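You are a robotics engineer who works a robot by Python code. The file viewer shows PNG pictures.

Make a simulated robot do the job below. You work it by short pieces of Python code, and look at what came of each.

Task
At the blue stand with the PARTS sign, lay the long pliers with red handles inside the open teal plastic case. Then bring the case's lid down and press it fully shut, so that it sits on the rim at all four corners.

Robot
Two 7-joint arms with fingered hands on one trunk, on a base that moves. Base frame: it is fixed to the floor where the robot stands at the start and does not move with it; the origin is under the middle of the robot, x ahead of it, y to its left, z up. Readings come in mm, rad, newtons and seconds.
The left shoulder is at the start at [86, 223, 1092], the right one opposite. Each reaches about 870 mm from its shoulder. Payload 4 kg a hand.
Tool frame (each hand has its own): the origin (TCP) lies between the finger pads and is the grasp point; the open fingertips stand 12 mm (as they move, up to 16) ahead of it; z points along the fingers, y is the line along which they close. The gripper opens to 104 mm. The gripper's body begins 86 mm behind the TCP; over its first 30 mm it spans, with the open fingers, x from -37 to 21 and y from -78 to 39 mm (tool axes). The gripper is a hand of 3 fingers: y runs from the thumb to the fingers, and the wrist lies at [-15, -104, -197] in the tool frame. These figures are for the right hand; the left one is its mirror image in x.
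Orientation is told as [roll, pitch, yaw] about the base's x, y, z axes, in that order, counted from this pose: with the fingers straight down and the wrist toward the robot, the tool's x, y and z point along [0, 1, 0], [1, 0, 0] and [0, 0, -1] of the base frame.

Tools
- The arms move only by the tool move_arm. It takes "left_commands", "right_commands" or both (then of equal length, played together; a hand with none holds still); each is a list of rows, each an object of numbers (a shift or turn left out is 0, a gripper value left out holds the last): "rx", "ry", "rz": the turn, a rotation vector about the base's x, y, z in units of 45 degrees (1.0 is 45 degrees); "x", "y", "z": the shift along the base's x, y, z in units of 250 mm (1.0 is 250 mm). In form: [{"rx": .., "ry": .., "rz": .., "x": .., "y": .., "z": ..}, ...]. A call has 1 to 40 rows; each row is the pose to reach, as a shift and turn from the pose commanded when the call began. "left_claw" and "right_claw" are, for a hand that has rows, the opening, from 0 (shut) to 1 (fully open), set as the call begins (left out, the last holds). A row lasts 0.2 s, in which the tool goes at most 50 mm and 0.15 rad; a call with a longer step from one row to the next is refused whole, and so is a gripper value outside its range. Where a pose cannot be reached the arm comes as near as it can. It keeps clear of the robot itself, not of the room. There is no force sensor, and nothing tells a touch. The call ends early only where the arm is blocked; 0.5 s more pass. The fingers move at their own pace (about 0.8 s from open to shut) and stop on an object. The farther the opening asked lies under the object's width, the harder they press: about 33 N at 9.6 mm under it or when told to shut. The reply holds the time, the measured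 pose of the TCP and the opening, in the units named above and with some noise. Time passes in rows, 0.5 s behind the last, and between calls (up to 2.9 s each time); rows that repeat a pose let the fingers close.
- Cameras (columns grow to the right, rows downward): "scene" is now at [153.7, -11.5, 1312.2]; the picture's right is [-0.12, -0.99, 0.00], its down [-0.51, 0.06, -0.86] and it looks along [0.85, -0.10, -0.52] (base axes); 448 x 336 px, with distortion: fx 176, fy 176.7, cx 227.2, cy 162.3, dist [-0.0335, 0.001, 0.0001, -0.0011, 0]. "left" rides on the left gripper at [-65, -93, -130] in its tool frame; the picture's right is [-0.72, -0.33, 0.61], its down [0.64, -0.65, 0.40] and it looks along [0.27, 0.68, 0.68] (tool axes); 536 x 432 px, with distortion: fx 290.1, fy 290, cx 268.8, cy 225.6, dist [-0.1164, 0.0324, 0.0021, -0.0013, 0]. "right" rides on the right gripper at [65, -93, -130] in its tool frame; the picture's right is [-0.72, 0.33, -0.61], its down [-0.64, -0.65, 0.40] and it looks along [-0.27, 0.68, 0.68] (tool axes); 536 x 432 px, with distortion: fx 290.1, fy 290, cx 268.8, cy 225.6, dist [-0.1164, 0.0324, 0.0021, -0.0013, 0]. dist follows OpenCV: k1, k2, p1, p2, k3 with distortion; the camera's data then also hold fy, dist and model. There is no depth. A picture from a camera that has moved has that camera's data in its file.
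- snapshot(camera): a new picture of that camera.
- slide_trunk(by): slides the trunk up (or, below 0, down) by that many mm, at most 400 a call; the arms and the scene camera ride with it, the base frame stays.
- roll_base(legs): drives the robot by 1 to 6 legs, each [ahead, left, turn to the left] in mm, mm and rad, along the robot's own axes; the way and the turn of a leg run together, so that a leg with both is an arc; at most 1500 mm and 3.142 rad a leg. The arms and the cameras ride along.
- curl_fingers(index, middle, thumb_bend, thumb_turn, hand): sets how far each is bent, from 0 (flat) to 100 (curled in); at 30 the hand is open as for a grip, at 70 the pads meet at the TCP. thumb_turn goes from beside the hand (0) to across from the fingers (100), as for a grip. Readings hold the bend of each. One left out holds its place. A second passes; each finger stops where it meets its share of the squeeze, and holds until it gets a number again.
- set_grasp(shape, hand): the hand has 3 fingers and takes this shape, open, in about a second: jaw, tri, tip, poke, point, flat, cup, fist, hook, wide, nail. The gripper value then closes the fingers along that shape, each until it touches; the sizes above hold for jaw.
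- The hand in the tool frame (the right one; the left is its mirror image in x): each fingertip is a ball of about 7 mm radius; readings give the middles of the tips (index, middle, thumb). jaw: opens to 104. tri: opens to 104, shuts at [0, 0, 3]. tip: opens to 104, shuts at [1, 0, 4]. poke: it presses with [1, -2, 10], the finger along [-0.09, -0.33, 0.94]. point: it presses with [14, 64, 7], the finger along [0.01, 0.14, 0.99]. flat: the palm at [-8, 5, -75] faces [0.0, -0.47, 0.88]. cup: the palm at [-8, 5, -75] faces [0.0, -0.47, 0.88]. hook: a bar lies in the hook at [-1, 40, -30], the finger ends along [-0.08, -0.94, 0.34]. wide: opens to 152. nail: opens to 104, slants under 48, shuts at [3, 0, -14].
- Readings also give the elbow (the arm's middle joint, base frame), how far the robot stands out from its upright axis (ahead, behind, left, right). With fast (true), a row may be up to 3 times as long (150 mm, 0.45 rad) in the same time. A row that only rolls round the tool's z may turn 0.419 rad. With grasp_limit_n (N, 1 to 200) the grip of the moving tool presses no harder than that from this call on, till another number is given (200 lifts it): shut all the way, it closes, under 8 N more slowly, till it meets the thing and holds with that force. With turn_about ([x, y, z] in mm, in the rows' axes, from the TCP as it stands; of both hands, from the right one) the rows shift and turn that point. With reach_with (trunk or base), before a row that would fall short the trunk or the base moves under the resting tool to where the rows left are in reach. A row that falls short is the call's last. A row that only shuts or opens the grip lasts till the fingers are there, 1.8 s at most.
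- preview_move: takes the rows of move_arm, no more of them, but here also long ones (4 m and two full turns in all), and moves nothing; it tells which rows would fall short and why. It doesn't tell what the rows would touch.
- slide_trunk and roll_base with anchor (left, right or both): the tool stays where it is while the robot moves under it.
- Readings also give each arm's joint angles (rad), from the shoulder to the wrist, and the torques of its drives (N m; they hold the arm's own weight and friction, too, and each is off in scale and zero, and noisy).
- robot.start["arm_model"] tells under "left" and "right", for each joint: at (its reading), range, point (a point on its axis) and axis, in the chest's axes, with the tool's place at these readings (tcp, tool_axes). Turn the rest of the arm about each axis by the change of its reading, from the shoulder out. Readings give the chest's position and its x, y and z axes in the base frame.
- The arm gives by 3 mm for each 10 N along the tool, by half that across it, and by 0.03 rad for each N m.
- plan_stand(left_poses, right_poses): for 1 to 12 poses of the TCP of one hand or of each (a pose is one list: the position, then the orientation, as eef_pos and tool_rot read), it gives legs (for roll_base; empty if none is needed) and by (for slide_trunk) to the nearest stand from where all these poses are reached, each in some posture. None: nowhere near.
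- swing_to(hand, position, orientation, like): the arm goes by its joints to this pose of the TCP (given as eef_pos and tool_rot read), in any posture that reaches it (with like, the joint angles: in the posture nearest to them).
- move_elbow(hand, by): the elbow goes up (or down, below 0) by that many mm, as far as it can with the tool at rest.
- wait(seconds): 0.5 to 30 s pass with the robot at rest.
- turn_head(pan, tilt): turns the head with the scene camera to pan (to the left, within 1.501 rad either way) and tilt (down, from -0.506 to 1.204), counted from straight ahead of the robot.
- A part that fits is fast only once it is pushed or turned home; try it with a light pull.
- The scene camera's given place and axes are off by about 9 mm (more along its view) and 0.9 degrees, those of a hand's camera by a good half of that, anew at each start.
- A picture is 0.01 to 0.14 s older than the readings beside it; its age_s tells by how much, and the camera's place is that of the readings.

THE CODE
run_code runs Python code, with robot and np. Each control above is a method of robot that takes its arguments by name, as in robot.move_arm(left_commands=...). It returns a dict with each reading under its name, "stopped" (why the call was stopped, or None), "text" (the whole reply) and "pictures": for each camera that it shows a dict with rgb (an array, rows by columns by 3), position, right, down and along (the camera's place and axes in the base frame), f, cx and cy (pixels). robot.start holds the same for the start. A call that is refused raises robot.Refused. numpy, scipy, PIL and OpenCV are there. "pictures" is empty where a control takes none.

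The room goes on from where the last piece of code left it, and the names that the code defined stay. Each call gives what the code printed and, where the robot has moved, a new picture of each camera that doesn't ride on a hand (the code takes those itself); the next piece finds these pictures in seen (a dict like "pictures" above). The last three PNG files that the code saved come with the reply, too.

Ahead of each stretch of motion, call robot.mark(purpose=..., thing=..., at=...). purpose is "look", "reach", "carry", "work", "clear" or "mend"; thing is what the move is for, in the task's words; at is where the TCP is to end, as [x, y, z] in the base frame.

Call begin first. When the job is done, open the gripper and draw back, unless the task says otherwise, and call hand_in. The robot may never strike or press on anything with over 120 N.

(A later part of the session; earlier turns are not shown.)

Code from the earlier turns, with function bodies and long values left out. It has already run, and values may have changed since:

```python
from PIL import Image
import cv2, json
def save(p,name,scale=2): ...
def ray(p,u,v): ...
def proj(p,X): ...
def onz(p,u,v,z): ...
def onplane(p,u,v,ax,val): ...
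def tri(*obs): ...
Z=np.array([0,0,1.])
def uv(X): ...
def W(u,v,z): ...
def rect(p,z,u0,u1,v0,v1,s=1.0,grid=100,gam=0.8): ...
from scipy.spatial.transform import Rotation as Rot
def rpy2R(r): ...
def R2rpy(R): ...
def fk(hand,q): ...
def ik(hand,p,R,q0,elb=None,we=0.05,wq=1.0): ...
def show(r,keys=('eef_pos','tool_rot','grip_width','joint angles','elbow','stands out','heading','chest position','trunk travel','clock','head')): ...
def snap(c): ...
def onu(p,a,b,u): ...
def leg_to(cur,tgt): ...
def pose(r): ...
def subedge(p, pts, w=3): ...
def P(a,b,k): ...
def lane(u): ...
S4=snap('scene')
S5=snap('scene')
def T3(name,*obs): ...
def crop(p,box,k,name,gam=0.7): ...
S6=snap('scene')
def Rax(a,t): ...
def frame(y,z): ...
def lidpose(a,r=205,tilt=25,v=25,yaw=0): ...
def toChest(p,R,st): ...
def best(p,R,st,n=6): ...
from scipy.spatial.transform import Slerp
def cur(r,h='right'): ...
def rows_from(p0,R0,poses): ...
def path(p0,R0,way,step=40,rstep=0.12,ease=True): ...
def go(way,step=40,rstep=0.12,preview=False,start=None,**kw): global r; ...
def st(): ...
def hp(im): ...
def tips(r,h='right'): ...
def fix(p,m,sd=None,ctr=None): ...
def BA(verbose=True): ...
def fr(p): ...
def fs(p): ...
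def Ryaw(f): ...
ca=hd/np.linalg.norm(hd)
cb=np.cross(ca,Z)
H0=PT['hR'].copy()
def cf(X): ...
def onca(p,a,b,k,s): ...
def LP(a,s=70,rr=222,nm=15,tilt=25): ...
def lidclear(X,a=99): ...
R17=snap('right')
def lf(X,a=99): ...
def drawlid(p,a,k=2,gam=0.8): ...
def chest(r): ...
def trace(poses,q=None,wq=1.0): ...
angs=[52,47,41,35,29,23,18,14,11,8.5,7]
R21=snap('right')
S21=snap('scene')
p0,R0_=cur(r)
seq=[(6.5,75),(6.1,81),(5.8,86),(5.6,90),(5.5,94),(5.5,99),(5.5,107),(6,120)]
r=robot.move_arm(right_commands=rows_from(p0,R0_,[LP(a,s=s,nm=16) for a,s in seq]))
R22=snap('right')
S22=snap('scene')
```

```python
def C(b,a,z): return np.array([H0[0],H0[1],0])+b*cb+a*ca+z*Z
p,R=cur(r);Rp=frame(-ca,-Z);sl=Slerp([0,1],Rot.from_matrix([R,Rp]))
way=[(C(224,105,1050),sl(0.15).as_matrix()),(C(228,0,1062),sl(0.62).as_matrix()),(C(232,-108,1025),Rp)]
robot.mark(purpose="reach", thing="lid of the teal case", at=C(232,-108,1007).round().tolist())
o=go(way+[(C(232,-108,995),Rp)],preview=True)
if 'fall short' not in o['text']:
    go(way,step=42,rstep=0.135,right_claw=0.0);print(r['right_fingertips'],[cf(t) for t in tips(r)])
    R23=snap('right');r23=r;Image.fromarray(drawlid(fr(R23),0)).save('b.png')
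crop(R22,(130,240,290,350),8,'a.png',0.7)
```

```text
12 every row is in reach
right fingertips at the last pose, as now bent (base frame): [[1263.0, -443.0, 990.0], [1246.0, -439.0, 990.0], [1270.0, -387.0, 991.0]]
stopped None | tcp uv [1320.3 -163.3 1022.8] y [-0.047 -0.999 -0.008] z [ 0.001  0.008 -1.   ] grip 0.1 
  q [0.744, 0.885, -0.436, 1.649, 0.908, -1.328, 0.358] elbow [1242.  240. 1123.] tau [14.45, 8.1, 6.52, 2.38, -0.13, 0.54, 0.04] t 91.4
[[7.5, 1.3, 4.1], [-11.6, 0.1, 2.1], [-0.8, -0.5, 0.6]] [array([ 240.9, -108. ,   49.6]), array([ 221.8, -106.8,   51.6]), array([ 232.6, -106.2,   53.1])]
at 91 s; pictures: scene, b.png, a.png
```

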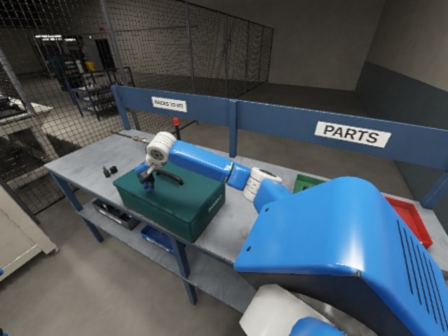

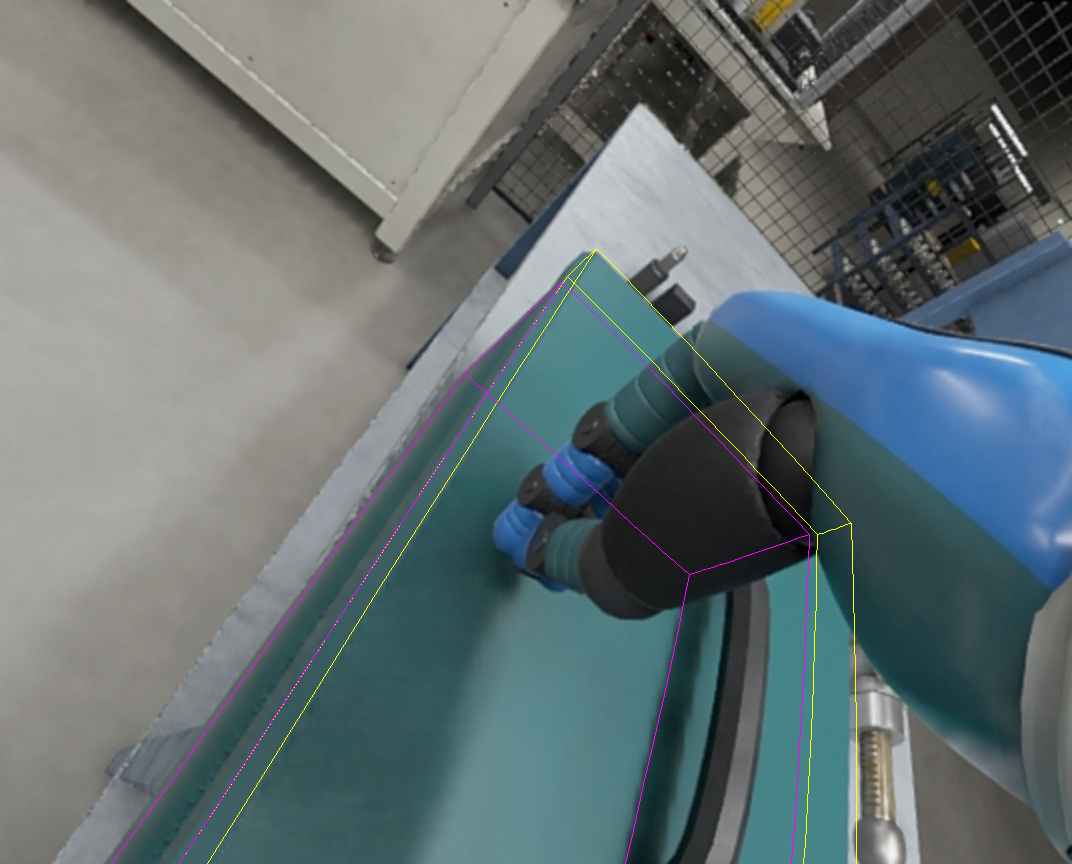

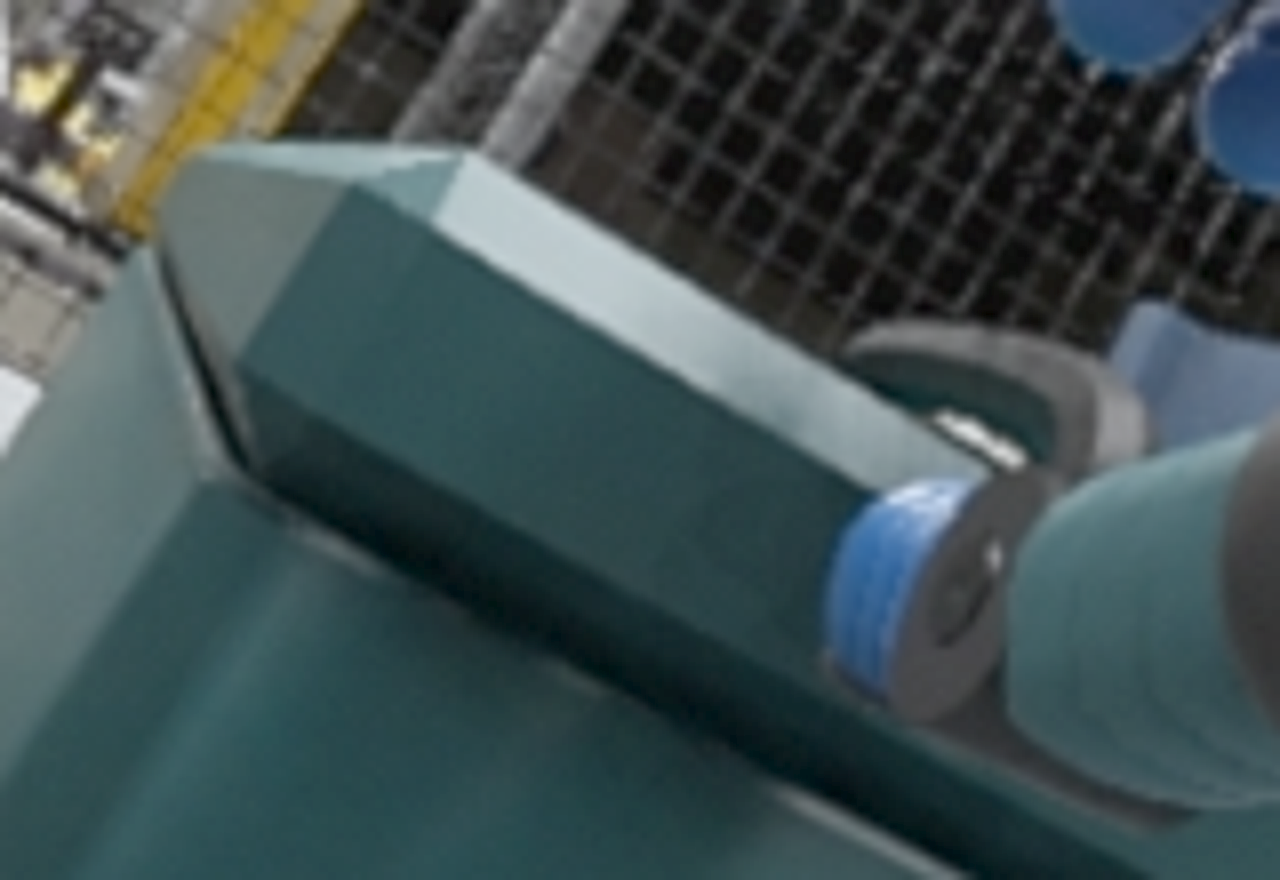

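```python
def force(r,r0):
    c,A=chest(r);q=np.array(r['right_joint angles']);p_,_,_=fk('right',q)
    J=np.array([(fk('right',q+1e-4*np.eye(7)[i])[0]-p_)/1e-4/1000 for i in range(7)])
    dt=np.array(r['right_joint torques'])-np.array(r0['right_joint torques'])
    return (A@np.linalg.lstsq(J,dt,rcond=None)[0]).round(1)
robot.mark(purpose="work", thing="lid of the teal case", at=C(232,-108,1000).round().tolist())
p0,R0_=cur(r)
r=robot.move_arm(right_commands=rows_from(p0,R0_,[(p0-d*Z,R0_) for d in (8,14,18,21,24,25)]));st()
print('commanded z',p0[2]-25,'force',force(r,r23),r['right_fingertips'],[cf(t) for t in tips(r)])
R24=snap('right');S24=snap('scene');Image.fromarray(drawlid(fr(R24),0)).save('b.png');crop(S24,(90,100,320,260),5,'c.png')
```

```text
stopped None | tcp uv [1319.4 -165.3 1006.1] y [-0.05  -0.999  0.004] z [ 0.001 -0.004 -1.   ] grip 0.1 
  q [0.716, 0.869, -0.447, 1.639, 0.878, -1.283, 0.354] elbow [1244.  243. 1117.] tau [8.15, 6.24, 2.95, 1.35, 0.74, -0.53, -0.1] t 92.7
commanded z 997.8 force [ 2.4  3.  -8.9] [[7.0, 1.8, 3.1], [-11.6, 0.1, 2.1], [-0.4, -0.2, 0.9]] [array([ 239.6, -110.6,   33.9]), array([ 221. , -108.9,   34.9]), array([ 232.2, -108.6,   36.1])]
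at 93 s; pictures: scene, b.png, c.png
```

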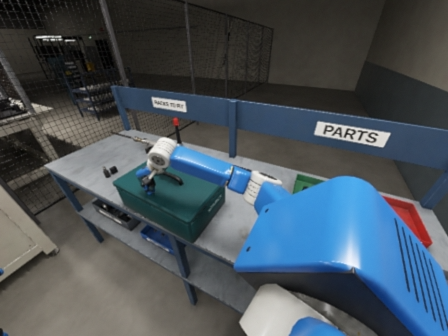

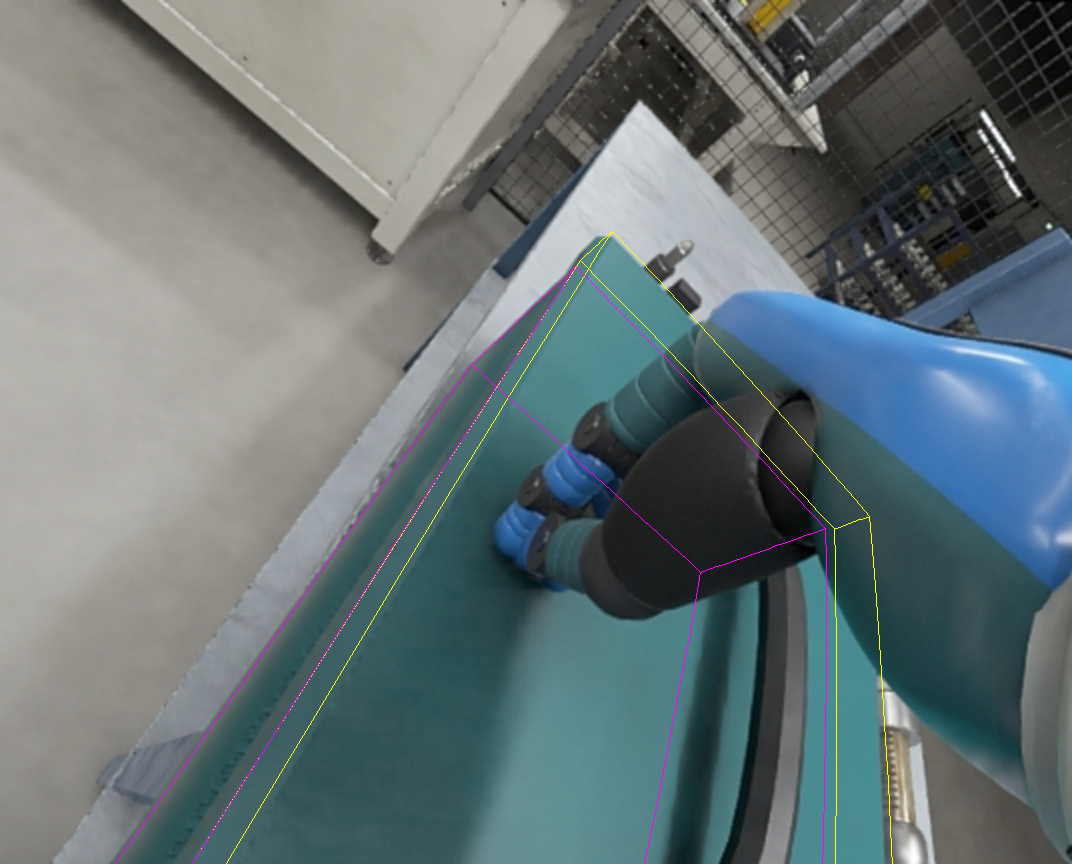

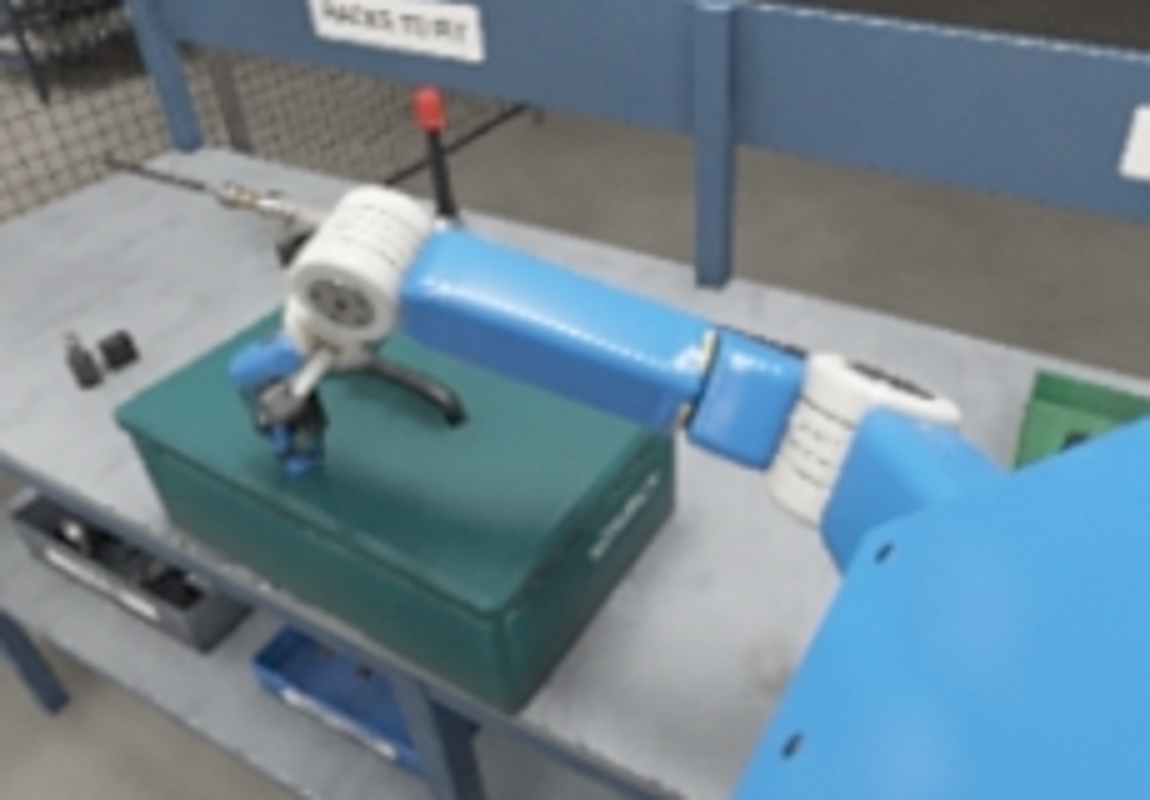

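```python
r=robot.move_arm(right_commands=[dict(z=-d/250) for d in (3,6,8)]);st()
print('force',force(r,r23),r['right_fingertips'],[cf(t) for t in tips(r)])
R25=snap('right');Image.fromarray(drawlid(fr(R25),0)).save('b.png')
def side(p,s,b0=-20,b1=290,z0=-40,z1=50,k=4):
    B,Zz=np.meshgrid(np.arange(b1,b0,-1/k),np.arange(z1,z0,-1/k))
    X=H0+B[...,None]*cb+s*ca+Zz[...,None]*Z
    m=proj(p,X.reshape(-1,3)).reshape(*B.shape,2).astype(np.float32)
    im=cv2.remap(p['rgb'],m[...,0],m[...,1],cv2.INTER_CUBIC);im=(255*(im/255.)**0.6).astype(np.uint8)
    for z in range(z0,z1,10): cv2.line(im,(0,int((z1-z)*k)),(15,int((z1-z)*k)),(255,255,0),1);cv2.putText(im,str(z),(18,int((z1-z)*k)+4),0,0.4,(255,255,0),1)
    return im
Image.fromarray(np.vstack([side(fr(R22),97),side(fr(R21),97)])).save('a.png')
```

```text
stopped None | tcp uv [1318.8 -165.2 1005.4] y [-0.049 -0.999  0.016] z [-0.001 -0.016 -1.   ] grip 0.1 
  q [0.712, 0.866, -0.445, 1.634, 0.873, -1.269, 0.353] elbow [1243.  243. 1113.] tau [2.61, 2.84, -1.68, -1.27, 1.21, -1.79, -0.24] t 93.5
force [  3.2  -1.6 -21.8] [[5.5, -0.2, 3.1], [-11.6, 0.1, 2.1], [-2.3, 0.4, -0.4]] [array([ 237.4, -108.6,   33.2]), array([ 220.3, -108.9,   34.2]), array([ 229.6, -109.1,   36.7])]
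at 94 s; pictures: scene, b.png, a.png
```

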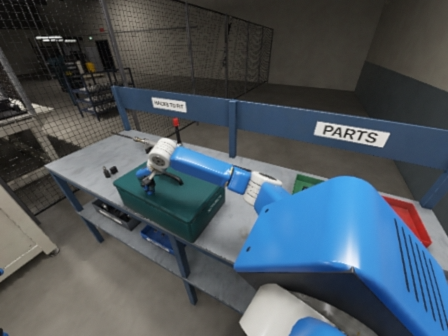

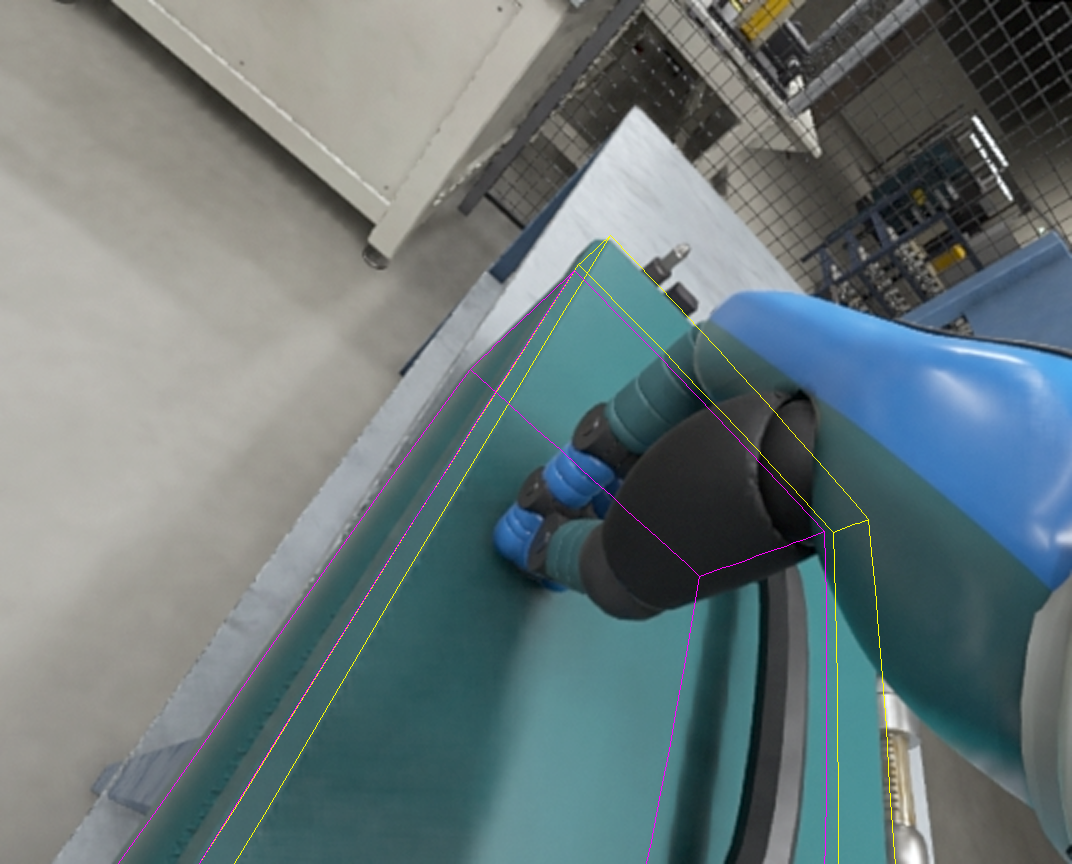

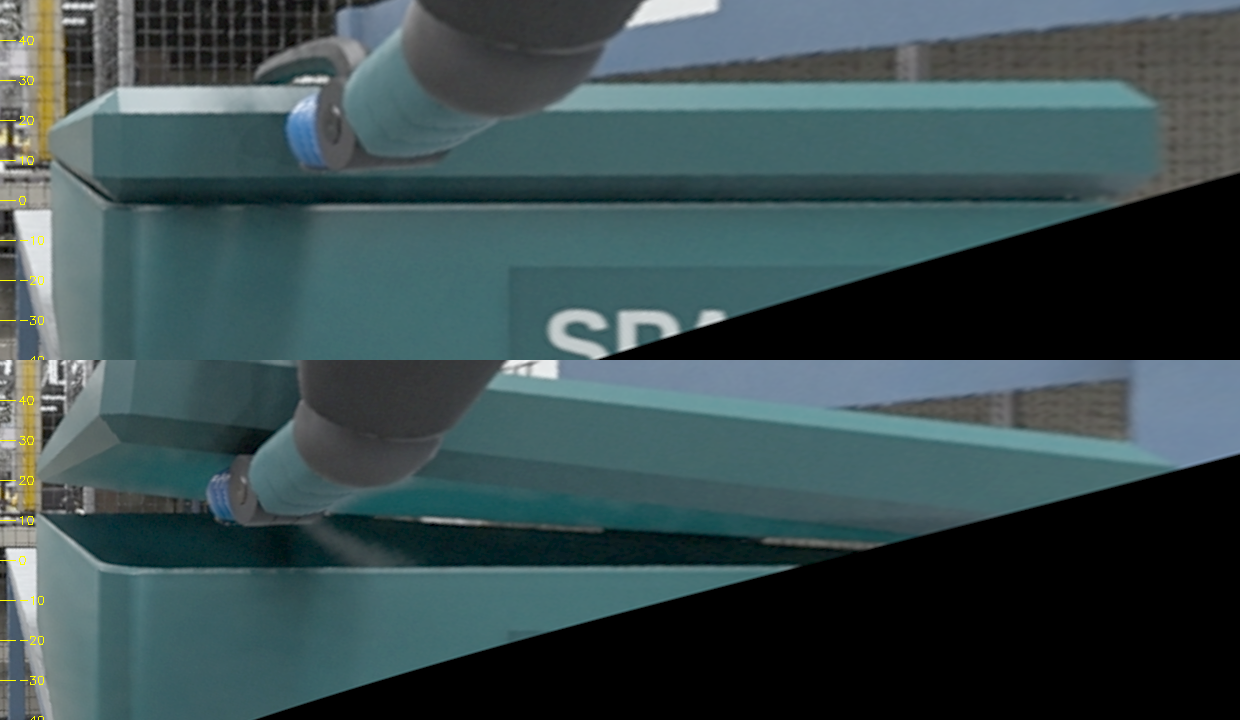

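```python
end=C(310,0,1110)
robot.mark(purpose="clear", thing="lid of the teal case", at=end.round().tolist())
p,R=cur(r);pc_=p.copy();pc_[2]=991.5   # commanded pose lies under the measured one by the press
Rend=frame(-ca,-Z-0.25*ca)
r=robot.move_arm(right_commands=rows_from(pc_,Rp,[(pc_+d*Z,Rp) for d in (8,20,45)]));st()
o=go([(end,Rend)],preview=True)
if 'fall short' not in o['text']: go([(end,Rend)],right_claw=1.0)
R26=snap('right');S26=snap('scene');crop(R26,(0,0,536,432),2.4,'a.png',0.7);crop(S26,(90,100,320,260),5,'c.png')
```

```text
stopped None | tcp uv [1318.5 -164.4 1035.5] y [-0.049 -0.999 -0.005] z [-0.001  0.005 -1.   ] grip 0.1 
  q [0.759, 0.888, -0.426, 1.655, 0.916, -1.349, 0.36] elbow [1241.  239. 1128.] tau [14.58, 7.59, 6.85, 2.04, -0.02, 0.48, -0.02] t 94.6
5 every row is in reach
right fingertips at the last pose, as now bent (base frame): [[1372.0, -331.0, 1107.0], [1355.0, -327.0, 1108.0], [1363.0, -328.0, 1110.0]]
stopped None | tcp uv [1402.1  -60.8 1111.1] y [-0.053 -0.967  0.247] z [-0.011 -0.247 -0.969] grip 103.1 
  q [0.538, 1.018, -0.246, 2.32, 0.798, -1.443, 0.728] elbow [1216.  307. 1119.] tau [10.8, 8.08, 6.74, 0.31, -0.35, 0.58, -0.06] t 96.0
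at 96 s; pictures: scene, a.png, c.png
```

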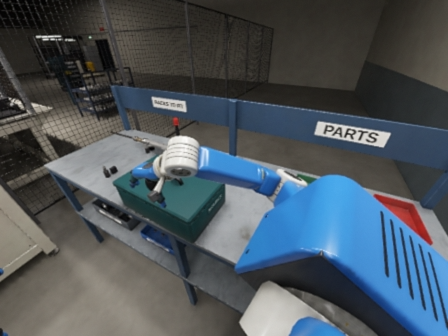

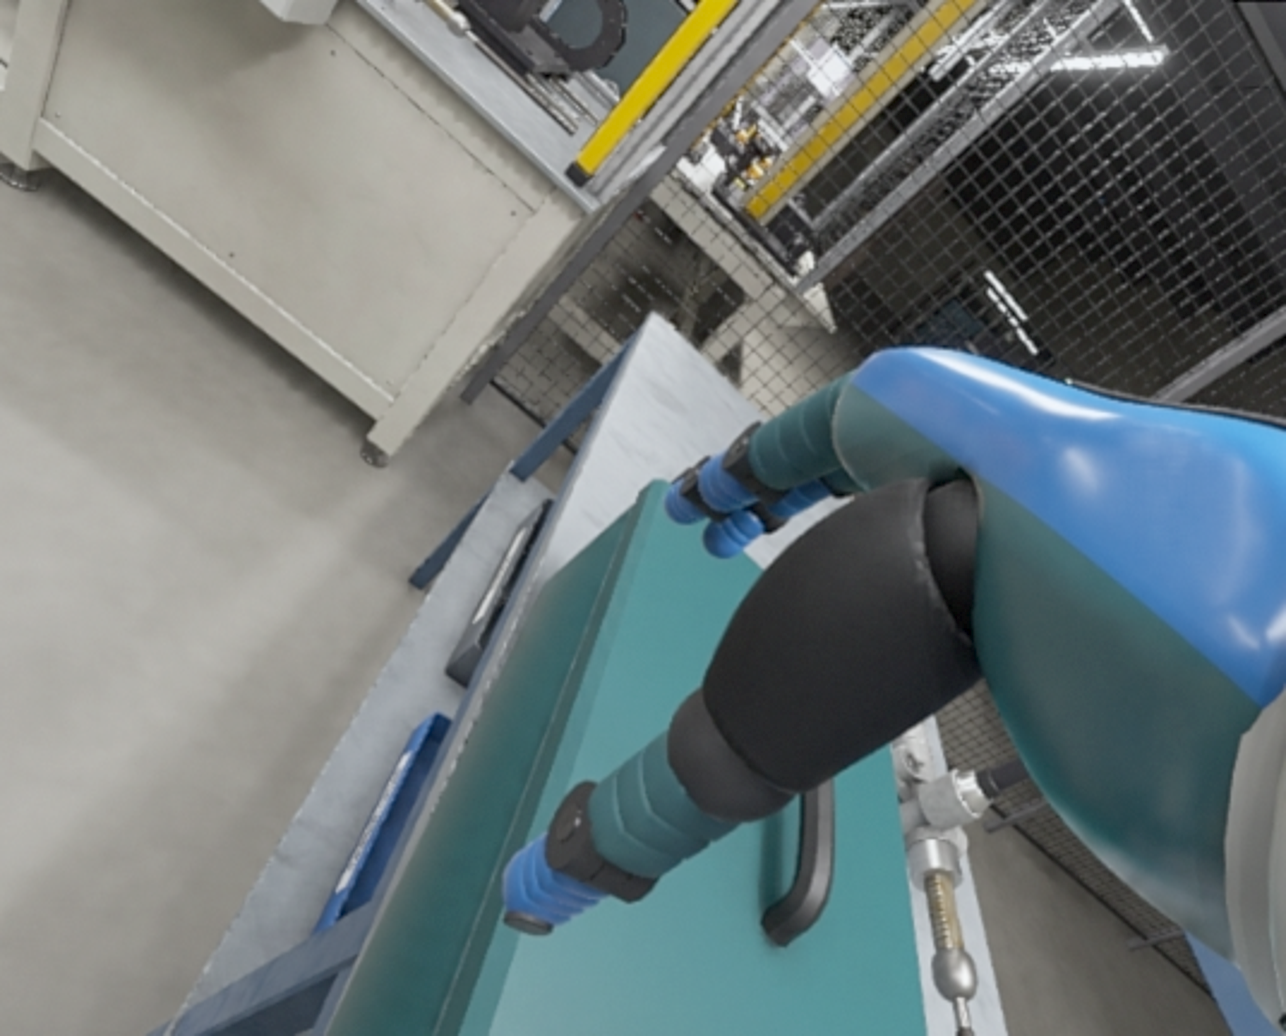

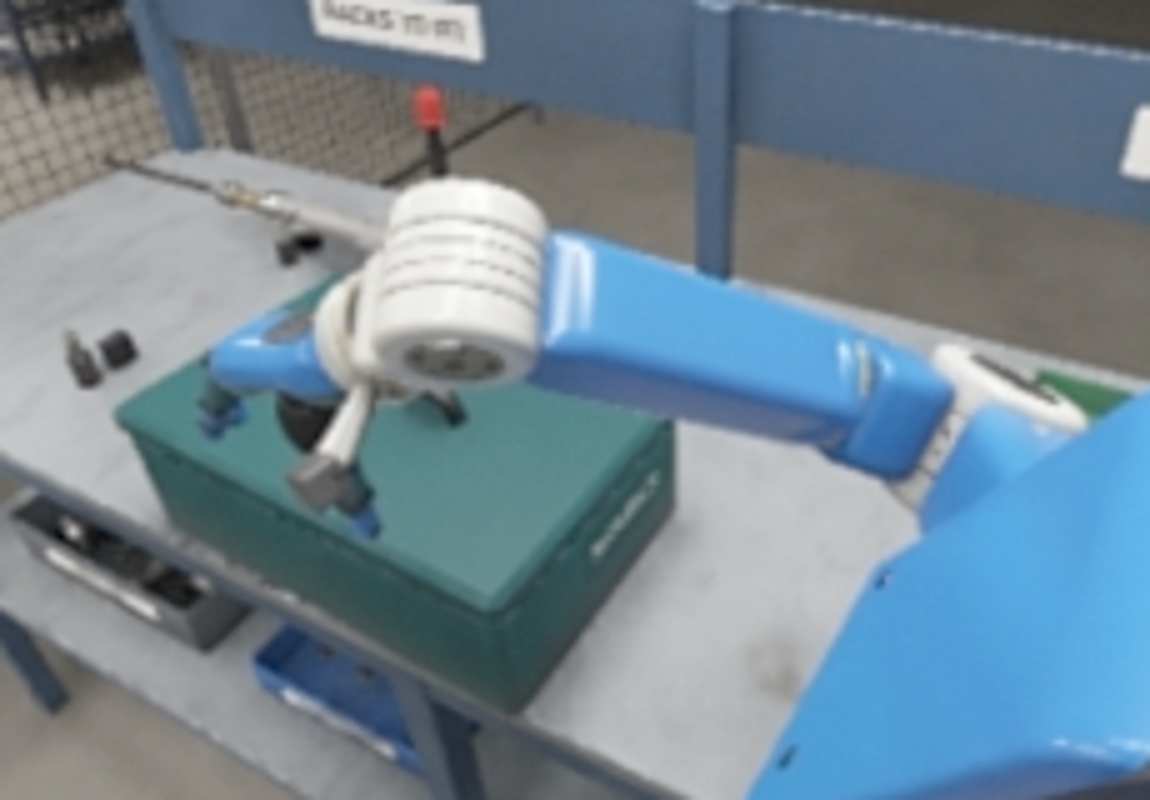

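Request:
hand_in()

```text
Handed in.
```

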